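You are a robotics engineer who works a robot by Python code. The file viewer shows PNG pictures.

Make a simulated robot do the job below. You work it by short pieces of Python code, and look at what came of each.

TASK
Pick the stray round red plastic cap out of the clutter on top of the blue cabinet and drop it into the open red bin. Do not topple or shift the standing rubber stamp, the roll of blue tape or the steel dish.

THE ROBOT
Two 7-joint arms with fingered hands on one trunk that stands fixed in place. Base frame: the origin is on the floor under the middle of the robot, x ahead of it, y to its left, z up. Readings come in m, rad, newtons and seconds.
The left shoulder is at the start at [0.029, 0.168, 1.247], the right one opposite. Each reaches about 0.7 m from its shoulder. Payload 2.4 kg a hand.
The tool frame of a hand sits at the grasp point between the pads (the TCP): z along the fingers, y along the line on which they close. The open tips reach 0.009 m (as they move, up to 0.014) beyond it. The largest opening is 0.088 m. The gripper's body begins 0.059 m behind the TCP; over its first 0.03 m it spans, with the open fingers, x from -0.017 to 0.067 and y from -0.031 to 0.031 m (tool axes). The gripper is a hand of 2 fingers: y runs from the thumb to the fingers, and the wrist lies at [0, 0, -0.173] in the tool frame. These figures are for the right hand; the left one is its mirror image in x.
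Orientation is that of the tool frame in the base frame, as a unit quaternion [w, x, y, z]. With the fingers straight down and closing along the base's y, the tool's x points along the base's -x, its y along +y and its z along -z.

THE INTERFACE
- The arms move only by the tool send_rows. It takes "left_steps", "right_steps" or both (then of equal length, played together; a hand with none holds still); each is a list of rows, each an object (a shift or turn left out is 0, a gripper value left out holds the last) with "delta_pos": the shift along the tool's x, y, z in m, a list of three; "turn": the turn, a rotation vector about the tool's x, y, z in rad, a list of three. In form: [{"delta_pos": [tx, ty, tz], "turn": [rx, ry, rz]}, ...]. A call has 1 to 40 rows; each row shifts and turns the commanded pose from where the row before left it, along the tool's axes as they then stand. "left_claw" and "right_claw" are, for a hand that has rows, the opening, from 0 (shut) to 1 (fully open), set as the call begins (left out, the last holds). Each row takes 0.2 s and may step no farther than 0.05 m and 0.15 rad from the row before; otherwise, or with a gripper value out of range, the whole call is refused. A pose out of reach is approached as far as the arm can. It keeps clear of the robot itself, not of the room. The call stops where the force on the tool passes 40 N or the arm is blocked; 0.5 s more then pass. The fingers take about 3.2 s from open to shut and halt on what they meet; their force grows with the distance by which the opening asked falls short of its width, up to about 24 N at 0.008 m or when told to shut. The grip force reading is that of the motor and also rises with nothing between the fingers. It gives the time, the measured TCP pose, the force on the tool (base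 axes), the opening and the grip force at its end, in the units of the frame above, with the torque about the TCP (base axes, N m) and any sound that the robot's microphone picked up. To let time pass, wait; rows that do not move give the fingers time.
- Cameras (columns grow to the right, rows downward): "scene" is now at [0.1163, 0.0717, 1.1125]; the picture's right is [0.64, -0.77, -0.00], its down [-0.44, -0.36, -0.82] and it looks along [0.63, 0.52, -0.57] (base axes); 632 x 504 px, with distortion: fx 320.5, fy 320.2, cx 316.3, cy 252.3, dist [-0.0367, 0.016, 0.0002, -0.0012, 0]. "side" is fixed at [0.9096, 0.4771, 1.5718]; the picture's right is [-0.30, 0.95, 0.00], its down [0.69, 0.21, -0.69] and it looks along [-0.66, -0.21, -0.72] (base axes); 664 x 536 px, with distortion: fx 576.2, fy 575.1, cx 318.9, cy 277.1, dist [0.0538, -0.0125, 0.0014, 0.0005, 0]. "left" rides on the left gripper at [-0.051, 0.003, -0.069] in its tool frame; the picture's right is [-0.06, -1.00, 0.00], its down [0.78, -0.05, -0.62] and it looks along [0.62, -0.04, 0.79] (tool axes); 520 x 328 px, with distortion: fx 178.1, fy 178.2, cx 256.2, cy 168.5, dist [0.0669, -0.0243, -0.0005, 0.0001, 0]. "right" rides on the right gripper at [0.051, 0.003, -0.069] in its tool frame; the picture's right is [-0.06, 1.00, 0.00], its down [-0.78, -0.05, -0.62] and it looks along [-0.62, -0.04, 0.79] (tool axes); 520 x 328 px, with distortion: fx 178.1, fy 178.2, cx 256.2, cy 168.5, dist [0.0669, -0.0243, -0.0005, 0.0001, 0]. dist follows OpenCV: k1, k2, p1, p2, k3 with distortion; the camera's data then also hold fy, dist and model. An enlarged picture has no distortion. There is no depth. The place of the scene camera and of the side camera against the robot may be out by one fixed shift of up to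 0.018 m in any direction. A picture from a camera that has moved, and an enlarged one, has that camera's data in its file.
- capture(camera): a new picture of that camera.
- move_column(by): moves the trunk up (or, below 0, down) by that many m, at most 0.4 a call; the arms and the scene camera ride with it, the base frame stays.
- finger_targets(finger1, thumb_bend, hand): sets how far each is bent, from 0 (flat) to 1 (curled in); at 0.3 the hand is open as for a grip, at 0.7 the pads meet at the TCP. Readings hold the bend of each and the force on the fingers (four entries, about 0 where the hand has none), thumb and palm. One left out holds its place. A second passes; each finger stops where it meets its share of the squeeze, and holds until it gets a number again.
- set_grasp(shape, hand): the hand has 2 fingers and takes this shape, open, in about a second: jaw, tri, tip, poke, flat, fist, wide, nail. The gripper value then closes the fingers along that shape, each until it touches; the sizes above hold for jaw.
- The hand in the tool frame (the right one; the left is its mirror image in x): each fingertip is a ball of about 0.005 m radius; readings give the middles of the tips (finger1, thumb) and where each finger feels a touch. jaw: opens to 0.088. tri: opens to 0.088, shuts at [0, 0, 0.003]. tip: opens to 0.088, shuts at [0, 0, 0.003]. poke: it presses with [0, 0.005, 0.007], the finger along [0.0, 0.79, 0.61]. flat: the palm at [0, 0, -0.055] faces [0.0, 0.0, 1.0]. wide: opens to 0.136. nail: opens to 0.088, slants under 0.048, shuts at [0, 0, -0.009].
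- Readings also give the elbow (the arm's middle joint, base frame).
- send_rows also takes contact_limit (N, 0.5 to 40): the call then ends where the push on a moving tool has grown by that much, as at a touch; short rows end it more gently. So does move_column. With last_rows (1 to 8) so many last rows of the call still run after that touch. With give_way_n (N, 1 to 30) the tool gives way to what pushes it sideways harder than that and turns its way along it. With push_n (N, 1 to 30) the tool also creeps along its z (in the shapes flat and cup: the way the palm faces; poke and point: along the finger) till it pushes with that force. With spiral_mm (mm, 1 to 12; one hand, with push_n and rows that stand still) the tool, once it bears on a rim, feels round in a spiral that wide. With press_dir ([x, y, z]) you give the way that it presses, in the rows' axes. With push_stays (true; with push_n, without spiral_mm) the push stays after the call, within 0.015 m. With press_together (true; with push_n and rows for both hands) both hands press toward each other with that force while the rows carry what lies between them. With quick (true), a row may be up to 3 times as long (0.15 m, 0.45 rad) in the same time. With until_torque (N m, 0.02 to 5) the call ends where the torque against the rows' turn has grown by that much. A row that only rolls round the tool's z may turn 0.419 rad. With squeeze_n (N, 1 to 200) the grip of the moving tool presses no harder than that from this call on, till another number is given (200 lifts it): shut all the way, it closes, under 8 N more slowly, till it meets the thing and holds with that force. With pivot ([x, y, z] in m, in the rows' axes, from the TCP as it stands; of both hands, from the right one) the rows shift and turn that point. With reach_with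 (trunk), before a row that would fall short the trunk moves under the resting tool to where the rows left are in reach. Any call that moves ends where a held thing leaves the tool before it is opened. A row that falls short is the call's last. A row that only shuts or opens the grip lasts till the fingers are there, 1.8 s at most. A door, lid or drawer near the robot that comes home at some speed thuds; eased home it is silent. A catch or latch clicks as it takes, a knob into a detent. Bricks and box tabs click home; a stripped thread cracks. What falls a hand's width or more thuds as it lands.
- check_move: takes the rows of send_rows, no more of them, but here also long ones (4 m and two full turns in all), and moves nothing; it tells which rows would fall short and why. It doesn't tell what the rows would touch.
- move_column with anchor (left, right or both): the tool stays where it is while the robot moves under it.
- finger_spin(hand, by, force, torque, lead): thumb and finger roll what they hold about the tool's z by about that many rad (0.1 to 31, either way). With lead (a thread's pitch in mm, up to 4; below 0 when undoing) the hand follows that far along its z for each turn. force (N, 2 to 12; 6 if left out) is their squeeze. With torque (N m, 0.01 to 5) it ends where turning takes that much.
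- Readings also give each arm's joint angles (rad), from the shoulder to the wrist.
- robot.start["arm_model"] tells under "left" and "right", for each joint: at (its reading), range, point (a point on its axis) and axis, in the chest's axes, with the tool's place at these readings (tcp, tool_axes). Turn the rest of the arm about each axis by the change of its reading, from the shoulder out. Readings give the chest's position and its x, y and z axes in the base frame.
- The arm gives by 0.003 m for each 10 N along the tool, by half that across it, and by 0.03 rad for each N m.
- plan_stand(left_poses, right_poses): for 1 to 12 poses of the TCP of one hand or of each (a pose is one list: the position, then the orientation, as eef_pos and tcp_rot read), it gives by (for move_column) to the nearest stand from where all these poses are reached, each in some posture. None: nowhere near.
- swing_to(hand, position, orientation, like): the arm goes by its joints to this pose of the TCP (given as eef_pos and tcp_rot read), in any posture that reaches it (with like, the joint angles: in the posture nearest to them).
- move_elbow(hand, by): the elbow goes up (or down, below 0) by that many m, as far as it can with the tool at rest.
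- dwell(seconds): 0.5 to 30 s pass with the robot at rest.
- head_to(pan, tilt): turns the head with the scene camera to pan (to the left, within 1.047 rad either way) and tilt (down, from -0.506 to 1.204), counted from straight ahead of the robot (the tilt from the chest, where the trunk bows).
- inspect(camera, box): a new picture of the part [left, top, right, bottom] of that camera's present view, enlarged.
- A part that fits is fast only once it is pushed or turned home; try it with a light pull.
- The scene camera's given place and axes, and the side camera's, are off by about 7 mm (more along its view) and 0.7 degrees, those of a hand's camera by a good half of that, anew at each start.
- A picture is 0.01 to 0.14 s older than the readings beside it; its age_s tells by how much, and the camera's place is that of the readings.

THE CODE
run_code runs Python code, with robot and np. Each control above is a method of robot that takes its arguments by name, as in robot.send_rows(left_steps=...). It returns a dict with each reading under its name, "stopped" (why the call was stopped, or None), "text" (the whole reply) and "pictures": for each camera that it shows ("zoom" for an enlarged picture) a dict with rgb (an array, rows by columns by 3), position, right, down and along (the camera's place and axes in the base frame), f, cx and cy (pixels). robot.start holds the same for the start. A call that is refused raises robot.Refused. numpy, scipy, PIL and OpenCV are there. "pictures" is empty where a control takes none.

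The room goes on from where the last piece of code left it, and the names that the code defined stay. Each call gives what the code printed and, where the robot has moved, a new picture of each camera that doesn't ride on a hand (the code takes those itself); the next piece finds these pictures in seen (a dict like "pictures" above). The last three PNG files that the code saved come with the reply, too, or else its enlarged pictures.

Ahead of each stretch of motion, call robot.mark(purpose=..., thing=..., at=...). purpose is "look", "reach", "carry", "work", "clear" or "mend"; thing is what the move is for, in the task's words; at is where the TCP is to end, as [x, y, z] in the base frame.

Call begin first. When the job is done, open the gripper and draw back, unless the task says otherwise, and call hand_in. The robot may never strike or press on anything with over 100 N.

Request:
begin()

```text
The code runs in /workdir/runs/start0.
time_s: 0.0
left_eef_pos: [0.2837, 0.3899, 1.23]
left_tcp_rot: [-0.001, -0.001, 1.0, 0.0]
left_ft_force: [0.6, -0.3, 1.5]
left_ft_torque: [-0.01, -0.02, 0.0]
left_gripper_width: 0.088
left_finger_force: 0.1
left_shape: jaw
left_bend: [0.3, 0.3]
left_finger forces: [0.0, 0.0, 0.0, 0.0, 0.0, 0.0]
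left_fingertips: [[0.0004, 0.0485, 0.0029], [-0.0004, -0.0499, 0.0019]]
left_joint angles: [0.112, 1.784, 0.325, 1.784, -1.264, 1.906, -1.278]
left_elbow: [0.0479, 0.4332, 1.3169]
right_eef_pos: [0.3567, 0.0364, 1.1575]
right_tcp_rot: [-0.001, -0.001, 1.0, -0.002]
right_ft_force: [0.0, 0.7, 0.2]
right_ft_torque: [-0.04, 0.0, 0.02]
right_gripper_width: 0.0882
right_finger_force: 0.1
right_shape: jaw
right_bend: [0.3, 0.3]
right_finger forces: [0.1, 0.0, 0.0, 0.0, 0.1, 0.1]
right_fingertips: [[0.0007, 0.0493, 0.0046], [-0.0001, -0.0496, 0.0031]]
right_joint angles: [1.489, 0.164, -1.117, 1.667, 1.485, -2.012, -0.115]
right_elbow: [0.3001, -0.1885, 1.2262]
trunk travel left (down, up): [-0.476, 0.374]
chest position: [0.0129, 0.0028, 1.2463]
chest axes: [[0.9992, 0.0003, -0.0393], [-0.0004, 1.0, -0.0017], [0.0393, 0.0018, 0.9992]]
head pan, tilt: [0.688, 0.602]
at 0 s; pictures: scene, side
```

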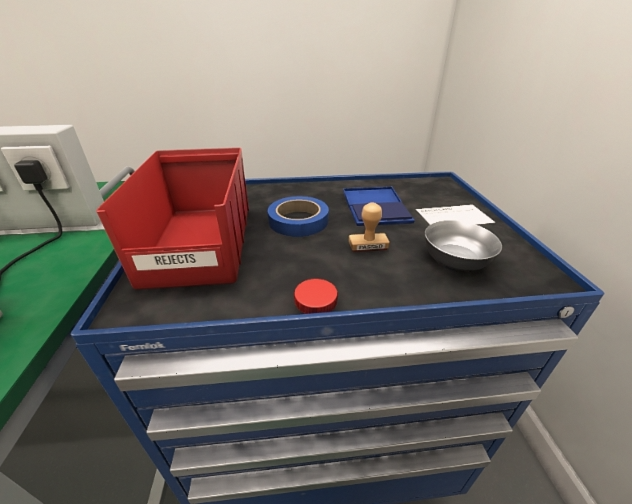

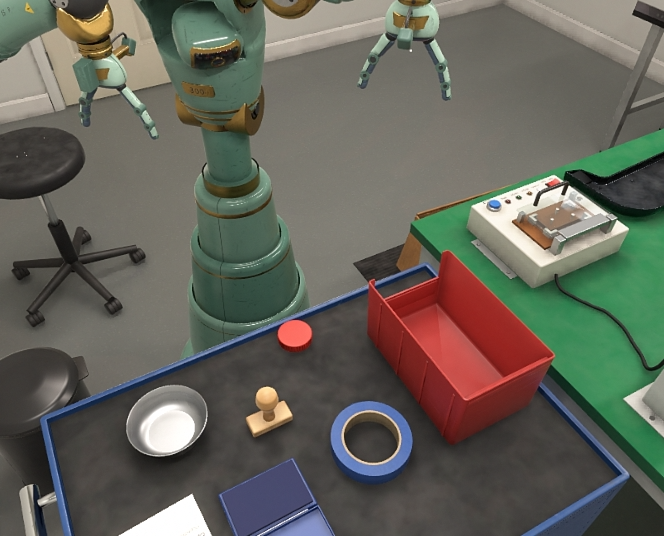

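```python
import cv2, json
from PIL import Image
S=robot.start
print(S.keys())
for k,p in S['pictures'].items():
    print(k,{a:(b if a!='rgb' else b.shape) for a,b in p.items()})
print(S['arm_model'])
z1=robot.inspect(camera='scene',box=[276,260,356,330])
z2=robot.inspect(camera='side',box=[255,300,335,370])
for z in (z1,z2):
    print({a:(b if a!='rgb' else b.shape) for a,b in z['pictures']['zoom'].items()})
```

```text
dict_keys(['stopped', 'text', 'time_s', 'left_eef_pos', 'left_tcp_rot', 'left_ft_force', 'left_ft_torque', 'left_gripper_width', 'left_finger_force', 'left_shape', 'left_bend', 'left_finger forces', 'left_fingertips', 'left_joint angles', 'left_elbow', 'right_eef_pos', 'right_tcp_rot', 'right_ft_force', 'right_ft_torque', 'right_gripper_width', 'right_finger_force', 'right_shape', 'right_bend', 'right_finger forces', 'right_fingertips', 'right_joint angles', 'right_elbow', 'trunk travel left (down, up)', 'chest position', 'chest axes', 'head pan, tilt', 'pictures', 'arm_model'])
scene {'position': array([0.1163, 0.0717, 1.1125]), 'right': array([ 6.351e-01, -7.724e-01, -5.000e-04]), 'down': array([-0.4402, -0.3614, -0.822 ]), 'along': array([ 0.6347,  0.5222, -0.5696]), 'f': 320.5, 'cx': 316.3, 'cy': 252.3, 'fy': 320.2, 'dist': array([-0.0367,  0.016 ,  0.0002, -0.0012,  0.    ]), 'model': 'radial', 'age_s': 0.037, 'rgb': (504, 632, 3)}
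right {'position': array([0.3067, 0.039 , 1.2255]), 'right': array([ 0.0604,  0.9981, -0.0025]), 'down': array([ 0.7844, -0.0459,  0.6185]), 'along': array([ 0.6173, -0.0394, -0.7857]), 'f': 178.1, 'cx': 256.2, 'cy': 168.5, 'fy': 178.2, 'dist': array([ 0.0669, -0.0243, -0.0005,  0.0001,  0.    ]), 'model': 'radial', 'age_s': 0.029, 'rgb': (328, 520, 3)}
left {'position': array([0.3357, 0.3929, 1.2975]), 'right': array([ 0.0634, -0.998 ,  0.0031]), 'down': array([-0.7834, -0.0479,  0.6197]), 'along': array([-0.6182, -0.0418, -0.7848]), 'f': 178.1, 'cx': 256.2, 'cy': 168.5, 'fy': 178.2, 'dist': array([ 0.0669, -0.0243, -0.0005,  0.0001,  0.    ]), 'model': 'radial', 'age_s': 0.05, 'rgb': (328, 520, 3)}
side {'position': array([0.9096, 0.4771, 1.5718]), 'right': array([-0.2982,  0.9545,  0.    ]), 'down': array([ 0.6882,  0.215 , -0.6929]), 'along': array([-0.6614, -0.2066, -0.721 ]), 'f': 576.2, 'cx': 318.9, 'cy': 277.1, 'fy': 575.1, 'dist': array([ 0.0538, -0.0125,  0.0014,  0.0005,  0.    ]), 'model': 'radial', 'age_s': 0.086, 'rgb': (536, 664, 3)}
{'left': {'at': [0.11257, 1.78355, 0.32515, 1.78338, -1.26362, 1.90607, -1.27828], 'range': [[-1.15192, 2.96706], [-0.40143, 2.56563], [-2.56563, 2.56563], [0.03491, 2.51327], [-2.86234, 2.86234], [-2.00713, 2.00713], [-3.00197, 3.00197]], 'point': [[0.0164, 0.1016, 0.0005], [0.0164, 0.1657, 0.0006], [0.0144, 0.2449, 0.0177], [0.0347, 0.428, 0.0693], [0.1104, 0.432, 0.1066], [0.2614, 0.3858, 0.1685], [0.2637, 0.3859, 0.1136]], 'axis': [[0.0001, -1.0, -0.0017], [0.9933, -0.0001, 0.1152], [0.0244, -0.9771, -0.2115], [0.424, 0.2017, -0.8829], [-0.8901, 0.2727, -0.3651], [0.2875, 0.9577, 0.0144], [-0.0411, -0.0027, 0.9992]], 'slides': [False, False, False, False, False, False, False], 'tcp': [0.2685, 0.3862, -0.0044], 'tool_axes':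 [[-0.9992, -0.0006, -0.0411], [-0.0007, 1.0, 0.0027], [0.0411, 0.0027, -0.9992]]}, 'right': {'at': [1.48877, 0.16424, -1.11666, 1.66661, 1.4844, -2.01219, -0.11572], 'range': [[-1.15192, 2.96706], [-0.40143, 2.56563], [-2.56563, 2.56563], [0.03491, 2.51327], [-2.86234, 2.86234], [-2.00713, 2.00713], [-3.00197, 3.00197]], 'point': [[0.0164, -0.1059, 0.0001], [0.0164, -0.17, 0.0], [0.0962, -0.1832, -0.0064], [0.2873, -0.1898, -0.0095], [0.3216, -0.1203, 0.0241], [0.3362, 0.0321, 0.0976], [0.3385, 0.0322, 0.0426]], 'axis': [[0.0001, -1.0, -0.0017], [-0.0792, 0.0017, -0.9969], [0.9835, -0.1632, -0.0784], [-0.0003, -0.4344, 0.9007], [0.0862, 0.8973, 0.4328], [0.9925, -0.115, 0.0407], [0.0412, 0.0019, -0.9991]], 'slides': [False, False, False, False, False, False, False], 'tcp': [0.3433, 0.0324, -0.0754], 'tool_axes': [[-0.9992, -0.0005, -0.0412], [-0.0006, 1.0, 0.0019], [0.0412, 0.0019, -0.9991]]}}
{'position': array([0.1163, 0.0717, 1.1125]), 'right': array([ 6.351e-01, -7.724e-01, -5.000e-04]), 'down': array([-0.4402, -0.3614, -0.822 ]), 'along': array([ 0.6347,  0.5222, -0.5696]), 'f': 2301.4, 'cx': 317.7, 'cy': -55.6, 'age_s': 0.037, 'rgb': (504, 632, 3)}
{'position': array([0.9096, 0.4771, 1.5718]), 'right': array([-0.2982,  0.9545,  0.    ]), 'down': array([ 0.6882,  0.215 , -0.6929]), 'along': array([-0.6614, -0.2066, -0.721 ]), 'f': 4414.7, 'cx': 514.9, 'cy': -175.5, 'age_s': 0.086, 'rgb': (536, 664, 3)}
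at 0 s; pictures: 002_zoom.png, 003_zoom.png
```

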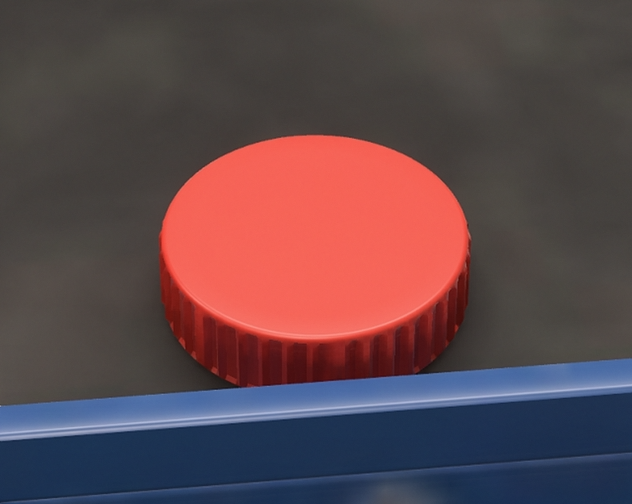

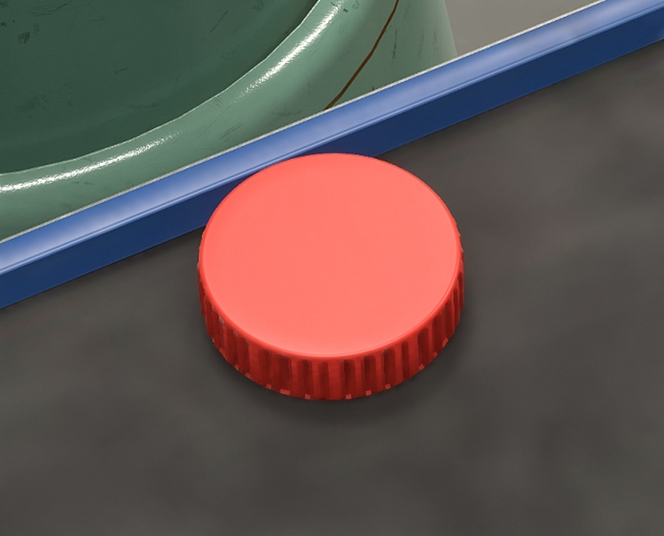

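```python
def ray(p,u,v):
    K=np.array([[p['f'],0,p['cx']],[0,p.get('fy',p['f']),p['cy']],[0,0,1]])
    d=np.array(p.get('dist',np.zeros(5)),float)
    x,y=cv2.undistortPoints(np.array([[[u,v]]],float),K,d)[0,0]
    r=x*np.array(p['right'])+y*np.array(p['down'])+np.array(p['along'])
    return np.array(p['position']),r/np.linalg.norm(r)
def tri(*rs):
    A=np.zeros((3,3));b=np.zeros(3)
    for o,d in rs:
        M=np.eye(3)-np.outer(d,d);A+=M;b+=M@o
    X=np.linalg.solve(A,b)
    return X,[round(float(np.linalg.norm(np.cross(X-o,d))),4) for o,d in rs]
def onz(r,z):
    o,d=r;return o+d*(z-o[2])/d[2]
def proj(p,X):
    X=np.atleast_2d(X)-p['position']
    c=np.stack([X@p['right'],X@p['down'],X@p['along']],1)
    K=np.array([[p['f'],0,p['cx']],[0,p.get('fy',p['f']),p['cy']],[0,0,1]])
    return cv2.projectPoints(c,np.zeros(3),np.zeros(3),K,np.array(p.get('dist',np.zeros(5)),float))[0][:,0]
np.set_printoptions(precision=4,suppress=True)
sc=S['pictures']['scene'];sd=S['pictures']['side']
Z1=z1['pictures']['zoom'];Z2=z2['pictures']['zoom']
cap,e=tri(ray(Z1,315,235),ray(Z2,331,255));print('cap top',cap,e)
for Z,a,b in((Z1,(162,237),(468,237)),(Z2,(200,258),(462,252))):
    print('dia',np.linalg.norm(onz(ray(Z,*a),cap[2])-onz(ray(Z,*b),cap[2])))
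pts={'bin backL':((157,151),(553,356)),'bin backR':((241,148),(467,402)),'bin frontL top':((97,209),(444,251)),'bin frontR top':((221,204),(371,281)),
'cab FL':((73,334),(428,264)),'cab FR':((604,293),(42,418)),'stamp top':((372,210),(266,397)),'tape':((298,209),(371,436)),'dish':((463,238),(167,420))}
P={}
for k,(a,b) in pts.items():
    P[k],e=tri(ray(sc,*a),ray(sd,*b));print(k,P[k],e)
b1=robot.inspect(camera='scene',box=[80,135,270,300])
b2=robot.inspect(camera='side',box=[345,240,575,455])
```

```text
cap top [0.3601 0.2682 0.8304] [0.0038, 0.0038]
dia 0.05564816144791322
dia 0.05577679588619029
bin backL [0.3721 0.6393 0.94  ] [0.0035, 0.0035]
bin backR [0.4781 0.5401 0.9391] [0.0034, 0.0034]
bin frontL top [0.2122 0.4705 0.9433] [0.0055, 0.0055]
bin frontR top [0.3127 0.3759 0.942 ] [0.0034, 0.0034]
cab FL [0.1294 0.4452 0.8246] [0.0025, 0.0025]
cab FR [ 0.612  -0.0304  0.8251] [0.0025, 0.0025]
stamp top [0.5168 0.2832 0.8841] [0.0049, 0.0049]
tape [0.5065 0.4309 0.8413] [0.0043, 0.0043]
dish [0.5766 0.1566 0.8553] [0.0035, 0.0035]
at 0 s; pictures: 004_zoom.png, 005_zoom.png
```

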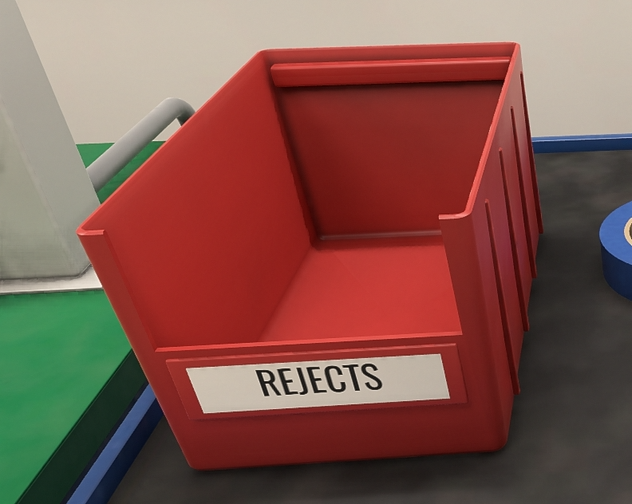

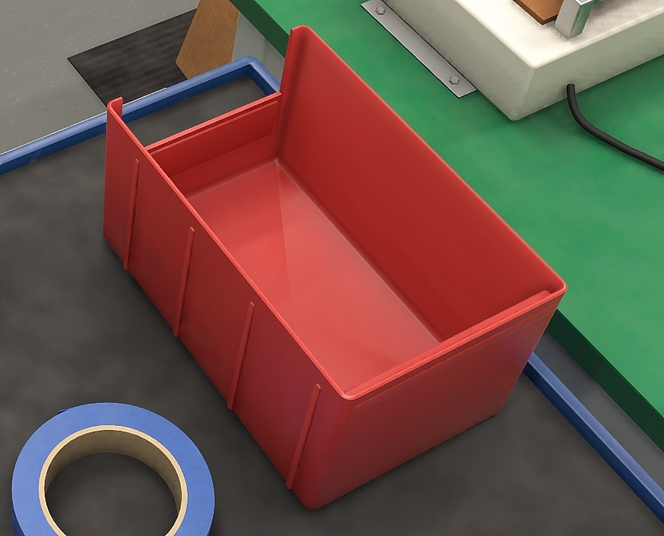

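```python
from scipy.spatial.transform import Rotation as Rot, Slerp
def q2R(q): return Rot.from_quat([q[1],q[2],q[3],q[0]])
def R2q(R):
    x,y,z,w=R.as_quat();return [float(w),float(x),float(y),float(z)]
def down(yaw): return Rot.from_euler('z',yaw)*Rot.from_matrix(np.diag([-1.,1,-1]))
def rows_of(p0,R0,poses):
    out=[];p=np.array(p0,float);R=R0
    for p1,R1 in poses:
        out.append({'delta_pos':R.inv().apply(np.array(p1)-p).tolist(),'turn':(R.inv()*R1).as_rotvec().tolist()})
        p=np.array(p1,float);R=R1
    return out
t=P['cab FL']-P['cab FR'];t[2]=0;t/=np.linalg.norm(t);n=np.array([t[1],-t[0],0])
yaw=np.arctan2(n[1],n[0]);print(t,n,np.degrees(yaw))
binc=np.mean([P[k] for k in P if k.startswith('bin')],0);print(binc)
for k in P: print(k,(P[k]-cap)@t,(P[k]-cap)@n)
Rg=down(yaw)
p0=np.array(S['left_eef_pos']);R0=q2R(S['left_tcp_rot'])
rel=binc-0.025*n
way=[([cap[0],cap[1],0.93],Rg),([cap[0],cap[1],0.825],Rg),([cap[0],cap[1],0.99],Rg),([rel[0],rel[1],0.99],Rg),([rel[0],rel[1],0.85],Rg)]
r=robot.check_move(left_steps=rows_of(p0,R0,way));print(r['text'])
r=robot.plan_stand(left_poses=[list(map(float,p))+R2q(R) for p,R in way]);print(r['text'])
c=robot.capture(camera='left');Image.fromarray(c['pictures']['left']['rgb']).resize((1040,656)).save('l0.png')
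c2=robot.capture(camera='right');Image.fromarray(c2['pictures']['right']['rgb']).resize((1040,656)).save('r0.png')
print(proj(c['pictures']['left'],cap),proj(c2['pictures']['right'],cap))
```

```text
[-0.7123  0.7019  0.    ] [0.7019 0.7123 0.    ] 45.41833315164229
[0.3438 0.5064 0.9411]
bin backL 0.2519459602158998 0.2727679198338133
bin backR 0.1067978380050779 0.2764798610933745
bin frontL top 0.2473787667842781 0.04025540533986211
bin frontR top 0.10937354541103386 0.043375786425157103
cab FL 0.28861492773629144 -0.03585756216886365
cab FR -0.3889745313668398 -0.035857562168863696
stamp top -0.10106292305160162 0.12062213819864774
tape 0.009966288305493736 0.21866584855762394
dish -0.2325150176974546 0.0724200070521374
left hand would fall short: row 2, 3, 5 (row 2: joint 1, 2 at its end (1 is at the shoulder); short by 0.084 m and 0.0 rad; another posture of the arm reaches the last pose; with reach_with the robot looks for a place from which the rows are in reach)
left fingertips at the last pose, as now bent (base frame): [[0.291, 0.522, 0.848], [0.362, 0.453, 0.848]]
by: -0.2
[[320.8933  11.1886]] [[385.3889  50.2504]]
at 0 s; pictures: scene, side, l0.png, r0.png
```

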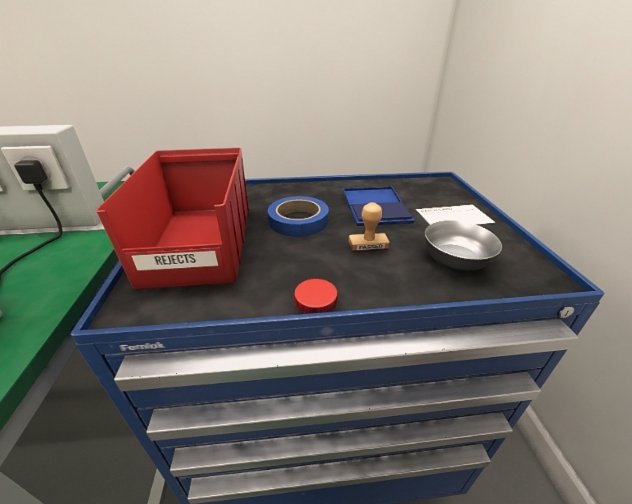

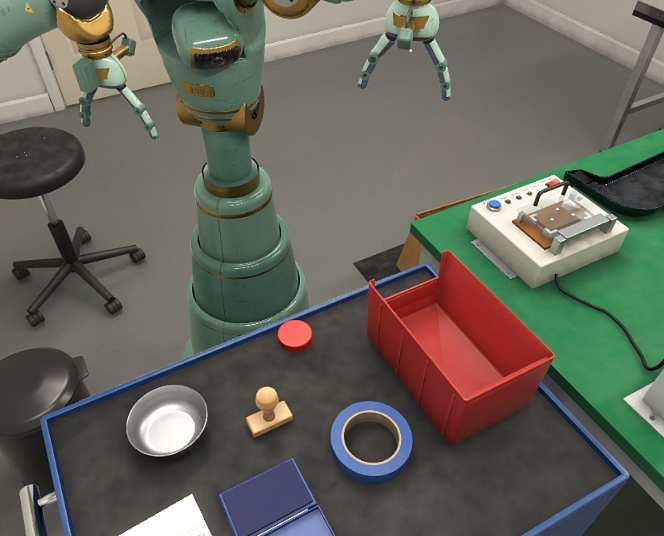

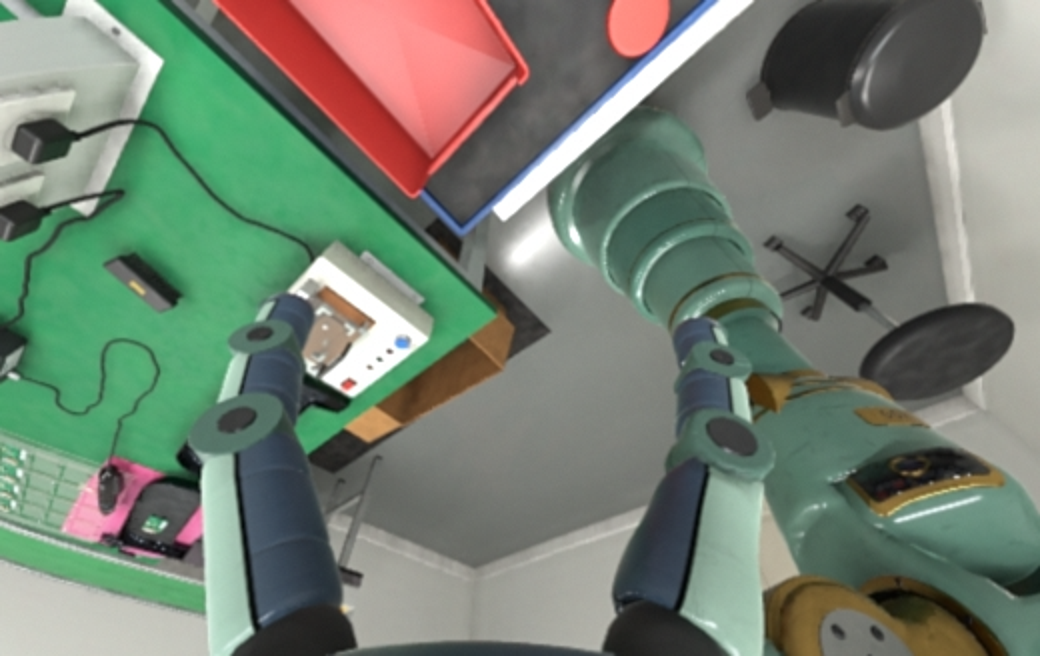

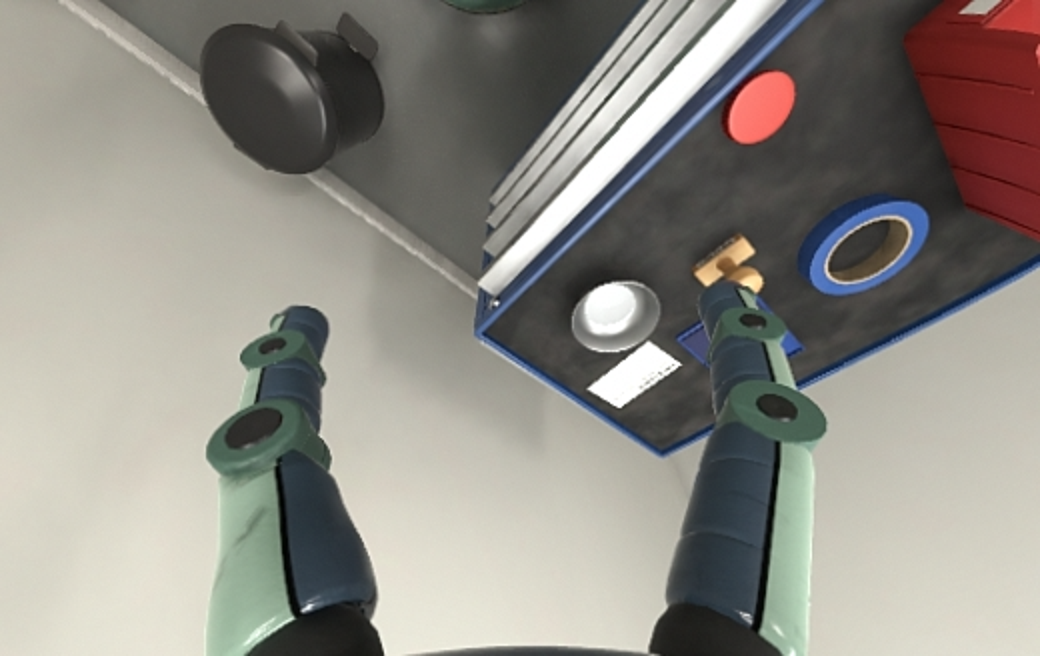

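```python
L0=c['pictures']['left'];Rr0=c2['pictures']['right']
print(tri(ray(L0,319,11),ray(Rr0,380.5,54)))
print(tri(ray(L0,319,11),ray(Rr0,380.5,54),ray(Z1,315,235),ray(Z2,331,255)))
for dz in (0.08,0.12,0.16,0.2):
    w=[(np.array(p)+[0,0,dz],R) for p,R in way]
    r=robot.check_move(left_steps=rows_of(p0,R0,w));print(dz,r['text'].split('\n')[0])
AM=S['arm_model']['left']
def fk(q,m=AM,chest=None):
    cp=np.array(S['chest position']) if chest is None else chest
    CA=np.array(S['chest axes']).T
    R=np.eye(3);tt=np.zeros(3);pts=[]
    for i in range(7):
        a=np.array(m['axis'][i]);a/=np.linalg.norm(a);p=np.array(m['point'][i])
        pts.append(R@p+tt)
        Ri=Rot.from_rotvec(a*(q[i]-m['at'][i])).as_matrix()
        tt=R@(p-Ri@p)+tt;R=R@Ri
    tcp=R@np.array(m['tcp'])+tt;Rt=R@np.array(m['tool_axes']).T
    return cp+CA@tcp,CA@Rt,[cp+CA@p for p in pts]
from scipy.optimize import least_squares
lo,hi=np.array(AM['range']).T
def ik(p,R,q0,chest=None):
    def f(q):
        a,b,_=fk(q,chest=chest);return np.r_[(a-p)*5,(Rot.from_matrix(b)*R.inv()).as_rotvec(),0.01*(q-q0)]
    s=least_squares(f,np.clip(q0,lo+.021,hi-.021),bounds=(lo+.02,hi-.02));return s.x,np.linalg.norm(s.fun[:6])
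for dz in (0,0.1,0.15,0.2):
    ch=np.array(S['chest position'])-[0,0,dz];q=np.array(AM['at']);print('dz',dz)
    for p,R in way:
        q,e=ik(np.array(p),R,q,ch);print(np.round(q,2),round(e,3),fk(q,chest=ch)[2][3])
```

```text
(array([0.3639, 0.2684, 0.8187]), [0.0031, 0.0031])
(array([0.3619, 0.2681, 0.8278]), [0.0033, 0.006, 0.0052, 0.0036])
0.08 left hand would fall short: row 2 (row 2: joint 1, 2 at its end (1 is at the shoulder); short by 0.005 m and 0.0 rad; another posture of the arm reaches the last pose; with reach_with the robot looks for a place from which the rows are in reach)
0.12 every row is in reach
0.16 every row is in reach
0.2 every row is in reach
dz 0
[ 0.41  0.79 -0.41  1.76 -2.27  1.77 -0.35] 0.0 [0.1257 0.3521 1.0703]
[ 0.35  0.67 -0.51  1.45 -2.41  1.47 -0.47] 0.0 [0.1201 0.3259 1.044 ]
[ 0.51  0.83 -0.37  1.86 -2.16  1.93 -0.29] 0.0 [0.139  0.361  1.0887]
[ 0.32  1.16 -0.09  1.32 -2.01  1.68 -0.97] 0.0 [0.0865 0.4156 1.1484]
[ 0.38  0.91 -0.24  0.92 -2.17  1.34 -1.16] 0.0 [0.1124 0.3782 1.0944]
dz 0.1
[-0.85  2.21  0.47  1.9  -1.31  0.98 -0.11] 0.0 [0.1776 0.3775 1.2364]
[-1.13  2.45  0.3   1.75 -1.28  0.56 -0.1 ] 0.0 [0.2351 0.3358 1.2051]
[-0.58  2.33  0.3   1.91 -1.07  1.   -0.24] 0.0 [0.1616 0.3597 1.2866]
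[-0.37  1.94  0.03  1.37 -1.14  1.27 -0.96] 0.0 [0.0931 0.4202 1.2261]
[-1.04  1.98  0.23  1.25 -0.98  0.85 -1.05] 0.0 [0.142  0.4139 1.1764]
dz 0.15
[-0.68  2.21  0.46  1.91 -1.21  1.1  -0.16] 0.0 [0.1605 0.3782 1.2084]
[-1.01  2.28  0.44  1.84 -1.37  0.81 -0.08] 0.0 [0.2017 0.3664 1.1662]
[-0.56  2.19  0.52  1.88 -1.12  1.28 -0.2 ] 0.0 [0.1434 0.38   1.2229]
[-0.36  1.82  0.35  1.34 -1.33  1.57 -0.92] 0.0 [0.0828 0.4278 1.1571]
[-0.83  1.83  0.35  1.33 -1.25  1.1  -0.94] 0.0 [0.1065 0.4271 1.1277]
dz 0.2
[-0.54  2.23  0.46  1.89 -1.1   1.21 -0.21] 0.0 [0.1458 0.375  1.1787]
[-0.83  2.25  0.41  1.89 -1.28  0.92 -0.13] 0.0 [0.1824 0.3711 1.1425]
[-0.45  2.24  0.53  1.81 -1.01  1.39 -0.26] 0.0 [0.1334 0.3719 1.1931]
[-0.29  1.93  0.32  1.26 -1.24  1.65 -0.96] 0.0 [0.0868 0.4188 1.1348]
[-0.57  1.81  0.27  1.37 -1.3   1.27 -0.92] 0.0 [0.0914 0.4295 1.0891]
at 0 s; pictures: scene, side
```

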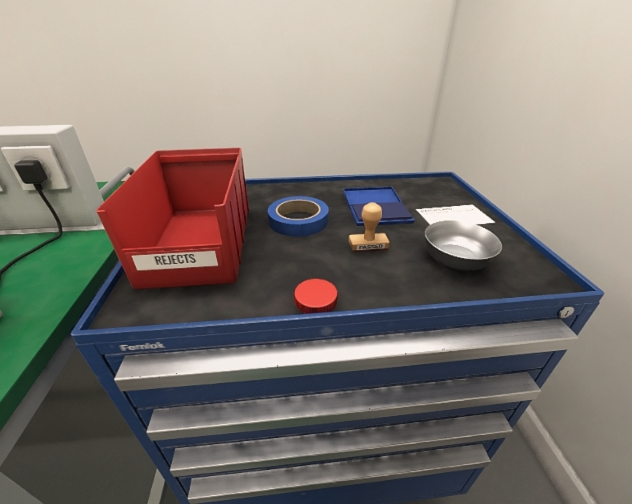

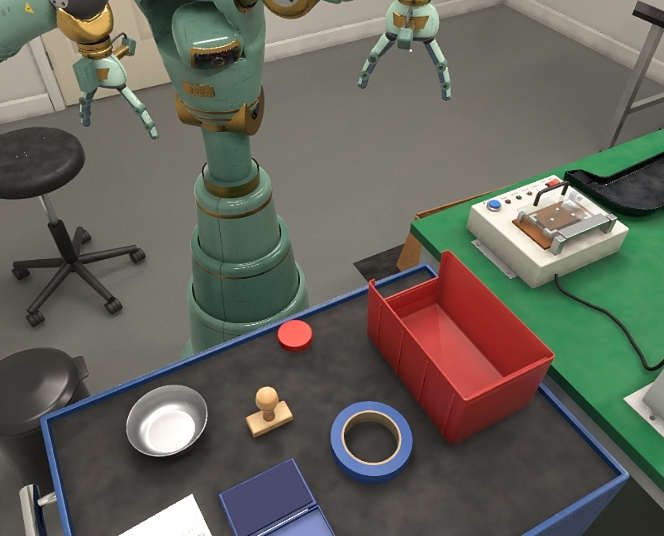

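```python
def path(p0,R0,ctrl,R1,N):
    # Bezier path with eased timing
    C=np.array([p0]+list(ctrl),float);sl=Slerp([0,1],Rot.concatenate([R0,R1]))
    def bz(s):
        A=C.copy()
        while len(A)>1: A=A[:-1]*(1-s)+A[1:]*s
        return A[0]
    ss=np.linspace(0,1,200);B=np.array([bz(s) for s in ss]);L=np.r_[0,np.cumsum(np.linalg.norm(np.diff(B,axis=0),axis=1))];L/=L[-1]
    out=[]
    for i in range(1,N+1):
        u=i/N;u=0.3*u+0.7*(3*u*u-2*u**3);u=min(u,1.0)
        out.append((bz(np.interp(u,L,ss)),sl(u)))
    return out
def show(r):
    print('stopped',r['stopped'])
    for k in ('time_s','left_eef_pos','left_tcp_rot','left_ft_force','left_gripper_width','left_finger_force','left_finger forces','left_fingertips','left_joint angles','left_elbow','right_eef_pos','chest position'): print(' ',k,r.get(k))
hover=np.array([0.362,0.268,0.895])
robot.mark(purpose='reach',thing='round red plastic cap',at=hover.tolist())
r=robot.move_column(by=-0.18);show(r)
if not r['stopped']:
    p=np.array(r['left_eef_pos']);R=q2R(r['left_tcp_rot'])
    rows=rows_of(p,R,path(p,R,[[hover[0],hover[1],1.02],hover],Rg,10))
    ck=robot.check_move(left_steps=rows);print(ck['text'])
    if 'every row is in reach' in ck['text']:
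        r=robot.send_rows(left_steps=rows);show(r)
        c=robot.capture(camera='left');L1=c['pictures']['left'];Image.fromarray(L1['rgb']).resize((1040,656),Image.LANCZOS).save('l1.png')
```

```text
stopped None
  time_s 2.8
  left_eef_pos [0.2843, 0.3903, 1.0516]
  left_tcp_rot [-0.001, 0.0, 1.0, -0.001]
  left_ft_force [-0.1, -0.2, -0.8]
  left_gripper_width 0.088
  left_finger_force 0.0
  left_finger forces [0.1, 0.0, 0.0, 0.0, 0.0, 0.0]
  left_fingertips [[0.0004, 0.0485, 0.0029], [-0.0004, -0.0499, 0.0019]]
  left_joint angles [0.508, 1.777, 0.042, 1.852, -1.248, 1.929, -1.267]
  left_elbow [0.0533, 0.4316, 1.1307]
  right_eef_pos [0.3555, 0.0355, 0.979]
  chest position [0.0324, 0.0012, 1.0684]
every row is in reach
left fingertips at the last pose, as now bent (base frame): [[0.326, 0.302, 0.891], [0.396, 0.232, 0.891]]
stopped None
  time_s 5.9
  left_eef_pos [0.3622, 0.269, 0.8939]
  left_tcp_rot [0.002, -0.387, 0.922, 0.001]
  left_ft_force [-0.1, -0.2, -0.6]
  left_gripper_width 0.088
  left_finger_force 0.1
  left_finger forces [0.0, 0.0, 0.0, 0.0, 0.0, 0.0]
  left_fingertips [[0.0004, 0.0485, 0.0029], [-0.0004, -0.0499, 0.0019]]
  left_joint angles [-0.476, 2.255, 0.283, 2.021, -1.192, 0.986, -0.136]
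  left_elbow [0.1693, 0.3718, 1.1944]
  right_eef_pos [0.3562, 0.0354, 0.977]
  chest position [0.0341, 0.0022, 1.0677]
at 6 s; pictures: scene, side, l1.png
```

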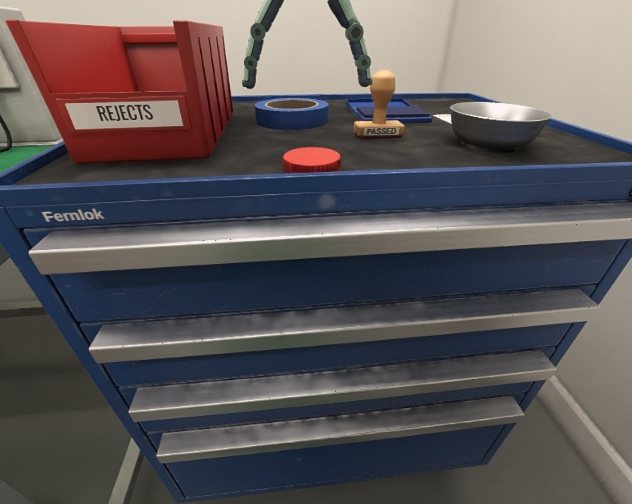

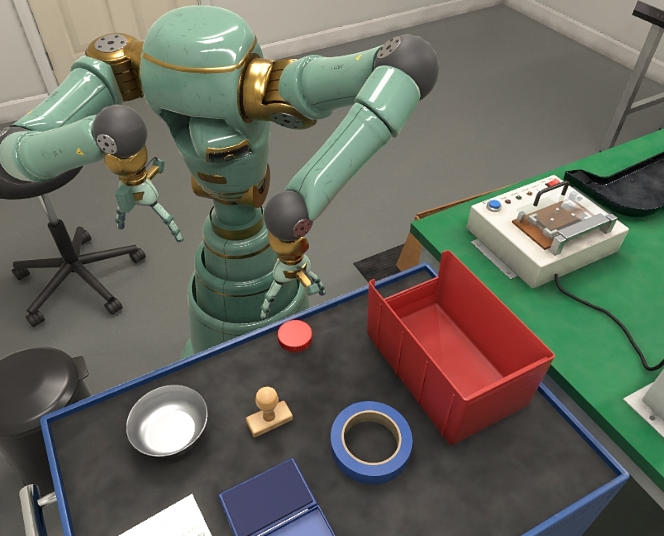

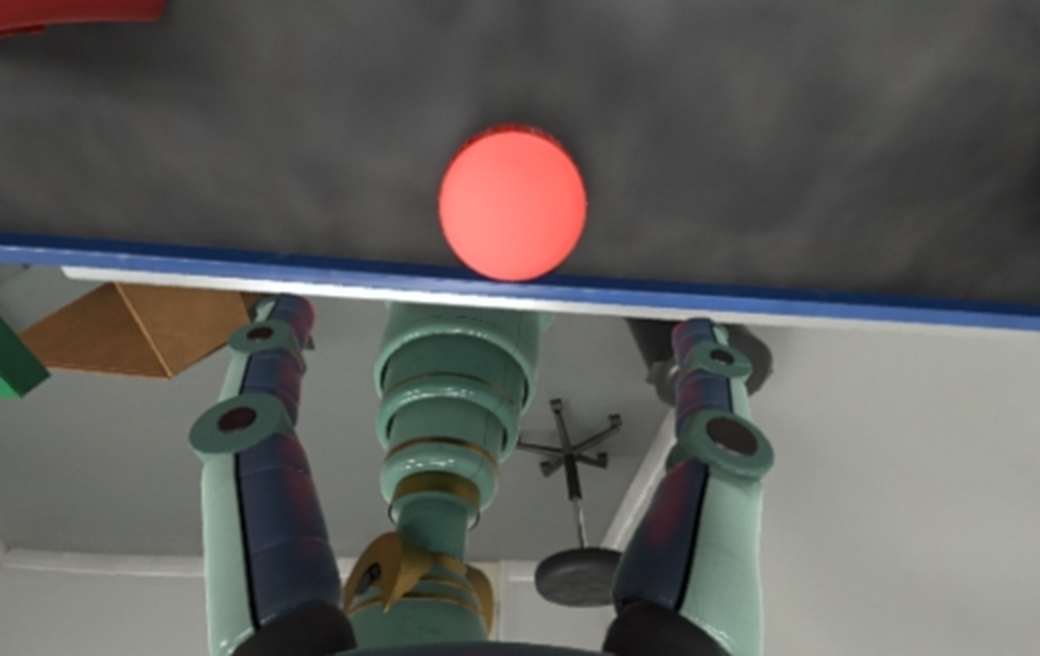

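```python
rH=r
A1=robot.inspect(camera='scene',box=[232,60,384,182])['pictures']['zoom']
A2=robot.inspect(camera='side',box=[245,275,345,356])['pictures']['zoom']
A3=robot.inspect(camera='left',box=[115,40,385,210])['pictures']['zoom']
pH=np.array(rH['left_eef_pos']);RH=q2R(rH['left_tcp_rot'])
tips=pH+RH.apply(np.array(rH['left_fingertips']));print(tips)
for A in (A1,A2,A3): print(A['position'],proj(A,tips),proj(A,cap))
```

```text
[[0.3273 0.3027 0.891 ]
 [0.3981 0.2343 0.892 ]]
[0.1215 0.0709 0.9319] [[120.8943 125.1898]
 [575.074  111.8371]] [[345.881  403.3465]]
[0.9096 0.4771 1.5718] [[519.8737 154.1365]
 [146.2078 304.1937]] [[345.8439 381.5215]]
[0.3956 0.306  0.9621] [[ 67.5705 219.1658]
 [466.9925 239.1955]] [[266.1536 142.1506]]
at 6 s; pictures: 021_zoom.png, 022_zoom.png, 023_zoom.png
```

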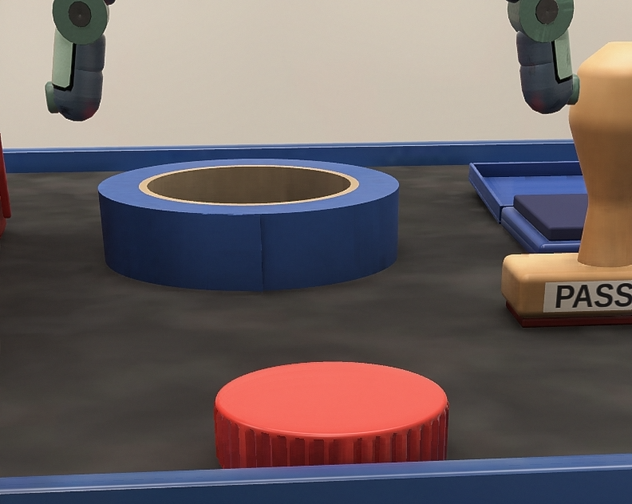

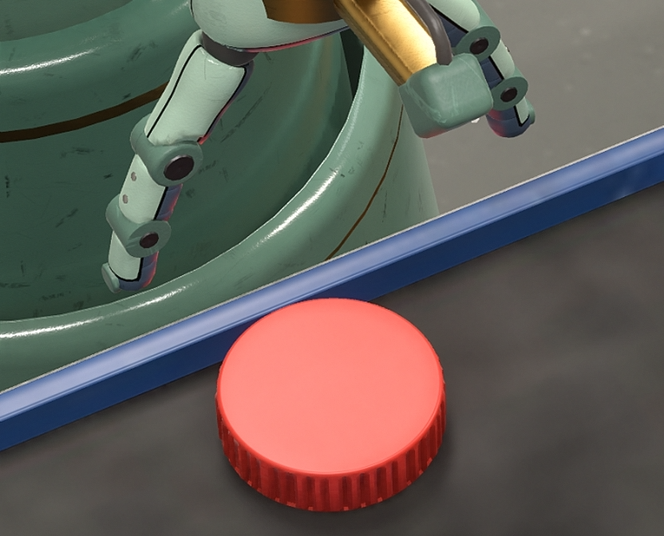

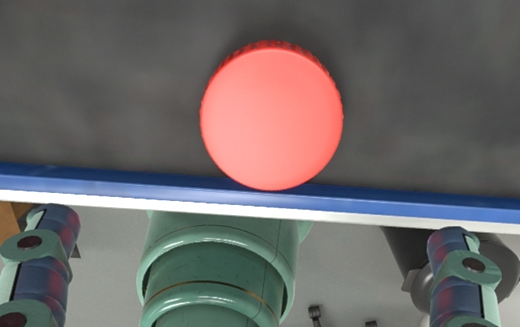

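```python
obs={'A1':(A1,[(80,100),(545,92)],(331,396)),'A2':(A2,[(510,120),(133,274)],(330,385)),'A3':(A3,[(58,225),(453,247)],(272,121))}
rs=[];shift={}
for k,(A,tp,cp) in obs.items():
    s=[]
    for T,uv in zip(tips,tp):
        o,d=ray(A,*uv);s.append((T-o)-d*((T-o)@d))
    shift[k]=np.mean(s,0);o,d=ray(A,*cp);rs.append((o+shift[k],d));print(k,shift[k])
print('all',tri(*rs));print('12',tri(rs[0],rs[1]));print('13',tri(rs[0],rs[2]))
for i in (0,1): print('tip raw',tri(ray(A1,*obs['A1'][1][i]),ray(A2,*obs['A2'][1][i])),tips[i])
print('cap raw',tri(ray(A1,331,396),ray(A2,330,385)))
capc=tri(*rs)[0]
# height of cap from the side view
top=onz(ray(Z2,331,358),cap[2])
for h in (0.012,0.014,0.016,0.018): print(h,proj(Z2,top-[0,0,h]))
top=onz(ray(Z1,200,303),cap[2])
for h in (0.012,0.014,0.016,0.018): print(h,proj(Z1,top-[0,0,h]))
o,d=ray(A3,200,119);o2,d2=ray(A3,344,119)
print('dia',np.linalg.norm(onz((o+shift['A3'],d),capc[2])-onz((o2+shift['A3'],d2),capc[2])))
```

```text
A1 [ 0.0045 -0.0058 -0.0043]
A2 [ 0.0045  0.0042 -0.0051]
A3 [ 0.0027 -0.0003 -0.0009]
all (array([0.3683, 0.2703, 0.8257]), [0.0004, 0.0013, 0.0013])
12 (array([0.3672, 0.2692, 0.8258]), [0.0, 0.0])
13 (array([0.369 , 0.2712, 0.825 ]), [0.0003, 0.0003])
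tip raw (array([0.3183, 0.3   , 0.8956]), [0.0031, 0.0031]) [0.3273 0.3027 0.891 ]
tip raw (array([0.3912, 0.2332, 0.8961]), [0.0042, 0.0042]) [0.3981 0.2343 0.892 ]
cap raw (array([0.3602, 0.2679, 0.8313]), [0.0039, 0.0039])
0.012 [[332.8352 392.4404]]
0.014 [[333.1171 398.1295]]
0.016 [[333.3981 403.8011]]
0.018 [[333.6782 409.4551]]
0.012 [[202.0696 352.4806]]
0.014 [[202.3946 360.5281]]
0.016 [[202.7178 368.5312]]
0.018 [[203.0393 376.4904]]
dia 0.055021117344350216
at 6 s; pictures: none, as the robot has not moved
```

```python
G=np.array([0.368,0.270,0.8255])
robot.mark(purpose='reach',thing='round red plastic cap',at=G.tolist())
rows=rows_of(pH,RH,path(pH,RH,[[G[0],G[1],0.87],G],Rg,6))
r=robot.send_rows(left_steps=rows,left_claw=0.85);show(r)
B1=robot.inspect(camera='scene',box=[232,80,392,200])['pictures']['zoom']
B2=robot.inspect(camera='side',box=[245,285,345,366])['pictures']['zoom']
B3=robot.inspect(camera='left',box=[115,60,385,230])['pictures']['zoom']
```

```text
stopped None
  time_s 7.5
  left_eef_pos [0.3661, 0.2703, 0.8237]
  left_tcp_rot [-0.003, -0.387, 0.922, 0.0]
  left_ft_force [0.1, 0.0, 0.1]
  left_gripper_width 0.0745
  left_finger_force 0.1
  left_finger forces [0.1, 0.0, 0.1, 0.0, 0.0, 0.0]
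  left_fingertips [[0.0007, 0.0431, 0.0038], [-0.0004, -0.0428, 0.0034]]
  left_joint angles [-0.726, 2.295, 0.284, 1.955, -1.295, 0.796, -0.093]
  left_elbow [0.2047, 0.3667, 1.1672]
  right_eef_pos [0.3562, 0.0354, 0.977]
  chest position [0.0343, 0.0023, 1.0677]
at 8 s; pictures: scene, side, 025_zoom.png, 026_zoom.png, 027_zoom.png
```

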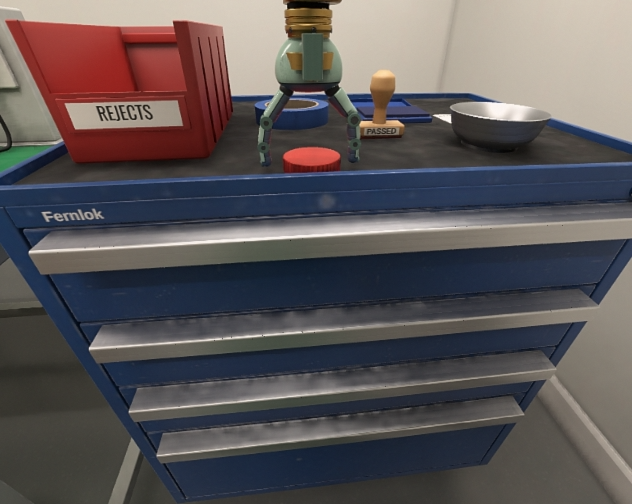

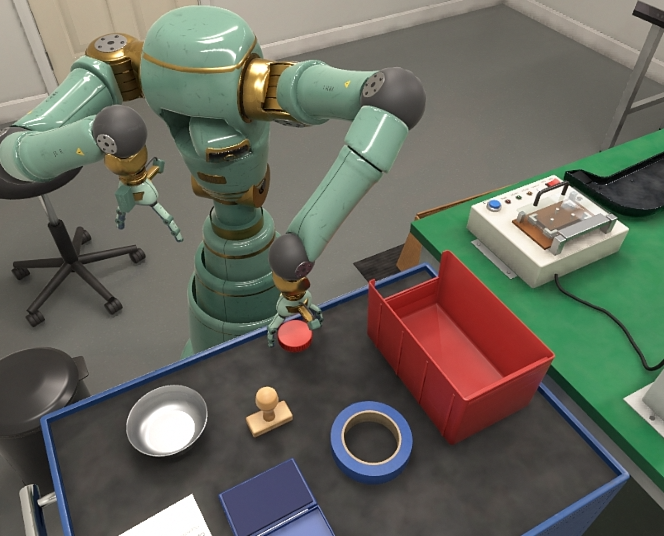

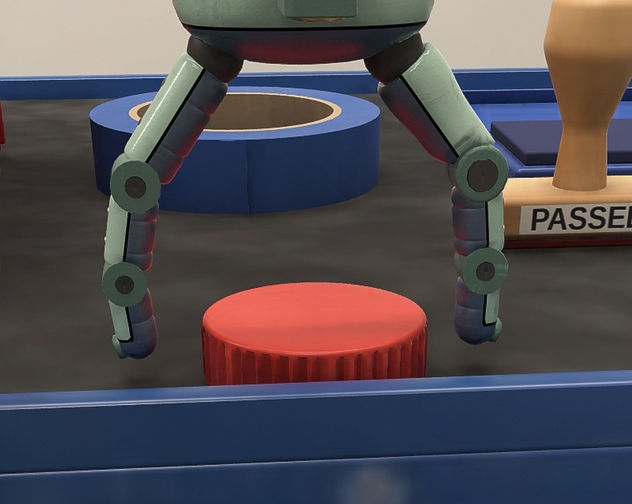

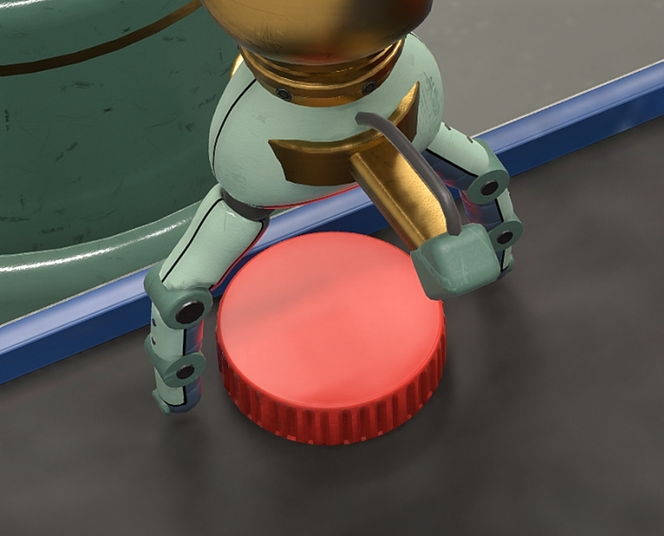

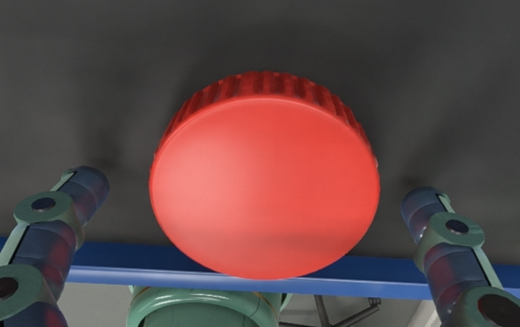

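```python
pG=np.array(r['left_eef_pos']);RG=q2R(r['left_tcp_rot'])
tipsG=pG+RG.apply(np.array(r['left_fingertips']))
obs={'B1':(B1,[(138,341),(473,326)],(314,317)),'B3':(B3,[(90,188),(420,208)],None)}
sh={}
for k,(A,tp,cp) in obs.items():
    s=[]
    for T,uv in zip(tipsG,tp):
        o,d=ray(A,*uv);s.append((T-o)-d*((T-o)@d))
    sh[k]=np.mean(s,0);print(k,sh[k])
edge=[(150,188),(380,190),(265,96),(265,279),(183,126),(346,127),(186,253),(346,252)]
for z in (0.824,0.8257,0.827):
    E=np.array([onz((ray(B3,*e)[0]+sh['B3'],ray(B3,*e)[1]),z) for e in edge])[:,:2]
    s=np.linalg.lstsq(np.c_[2*E,np.ones(len(E))],(E**2).sum(1),rcond=None)[0]
    cc=np.r_[s[:2],z];print(z,cc,2*np.sqrt(s[2]+s[:2]@s[:2]),'in tool',RG.inv().apply(cc-pG))
o,d=ray(B1,314,317);o2,d2=ray(B2,330,319)
cc,e=tri((o+sh['B1'],d),(o2+shift['A2'],d2));print(cc,e,RG.inv().apply(cc-pG))
```

```text
B1 [ 0.0035 -0.0067 -0.0051]
B3 [ 0.0022 -0.0006 -0.0005]
0.824 [0.3674 0.2696 0.824 ] 0.05503910070142831 in tool [-0.0004 -0.0014 -0.0003]
0.8257 [0.3683 0.2706 0.8257] 0.053656637188321164 in tool [-0.0017 -0.0014 -0.002 ]
0.827 [0.369  0.2713 0.827 ] 0.05259945920770692 in tool [-0.0028 -0.0014 -0.0033]
[0.3664 0.2688 0.8245] [0.0001, 0.0001] [ 0.0009 -0.0013 -0.0008]
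at 8 s; pictures: none, as the robot has not moved
```

```python
robot.mark(purpose='reach',thing='round red plastic cap',at=[0.367,0.2694,0.8225])
r=robot.send_rows(left_steps=[{'delta_pos':[0,-0.0013,0.0013]},{},{},{}],left_claw=0.0,squeeze_n=10);show(r);print(r['text'])
C1=robot.inspect(camera='scene',box=[232,80,392,200])['pictures']['zoom']
C3=robot.inspect(camera='left',box=[115,60,385,230])['pictures']['zoom']
```

```text
stopped None
  time_s 8.8
  left_eef_pos [0.3688, 0.2694, 0.8233]
  left_tcp_rot [-0.002, -0.387, 0.922, -0.001]
  left_ft_force [0.1, -0.4, 0.6]
  left_gripper_width 0.0562
  left_finger_force 3.3
  left_finger forces [0.9, 0.0, 0.0, 0.0, 0.8, 0.0]
  left_fingertips [[-0.0005, 0.0318, 0.0037], [-0.0002, -0.0328, 0.0035]]
  left_joint angles [-0.737, 2.302, 0.291, 1.948, -1.292, 0.792, -0.093]
  left_elbow [0.2076, 0.3642, 1.1701]
  right_eef_pos [0.3563, 0.0354, 0.977]
  chest position [0.0343, 0.0022, 1.0677]
time_s: 8.8
left_eef_pos: [0.3688, 0.2694, 0.8233]
left_tcp_rot: [-0.002, -0.387, 0.922, -0.001]
left_ft_force: [0.1, -0.4, 0.6]
left_mean force: [-0.17, 0.15, -0.24]
left_ft_torque: [-0.01, 0.0, 0.0]
left_gripper_width: 0.0562
left_finger_force: 3.3
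left_shape: jaw
left_bend: [0.46, 0.44]
left_finger forces: [0.9, 0.0, 0.0, 0.0, 0.8, 0.0]
left_fingertips: [[-0.0005, 0.0318, 0.0037], [-0.0002, -0.0328, 0.0035]]
left_touch: [[0.0003, 0.0277, 0.0043], [0.0011, -0.0286, 0.0027]]
left_joint angles: [-0.737, 2.302, 0.291, 1.948, -1.292, 0.792, -0.093]
left_elbow: [0.2076, 0.3642, 1.1701]
right_eef_pos: [0.3563, 0.0354, 0.977]
right_tcp_rot: [-0.001, -0.001, 1.0, -0.003]
right_ft_force: [-0.3, -0.2, 0.3]
right_mean force: [0.23, 0.01, -0.11]
right_ft_torque: [0.02, -0.03, 0.0]
right_gripper_width: 0.0882
right_finger_force: 0.1
right_shape: jaw
right_bend: [0.3, 0.3]
right_finger forces: [0.1, 0.0, 0.0, 0.0, 0.0, 0.1]
right_fingertips: [[0.0007, 0.0493, 0.0046], [-0.0002, -0.0504, 0.0028]]
right_joint angles: [1.571, 0.175, -1.122, 1.756, 1.529, -2.014, -0.026]
right_elbow: [0.3196, -0.1904, 1.0461]
left joints allow a turn about the tool's z of: [2.967, -3.316]
trunk travel left (down, up): [-0.296, 0.554]
chest position: [0.0343, 0.0022, 1.0677]
chest axes: [[0.9928, -0.0002, -0.1202], [0.0, 1.0, -0.0013], [0.1202, 0.0012, 0.9928]]
head pan, tilt: [0.688, 0.602]
at 9 s; pictures: scene, side, 030_zoom.png, 031_zoom.png
```

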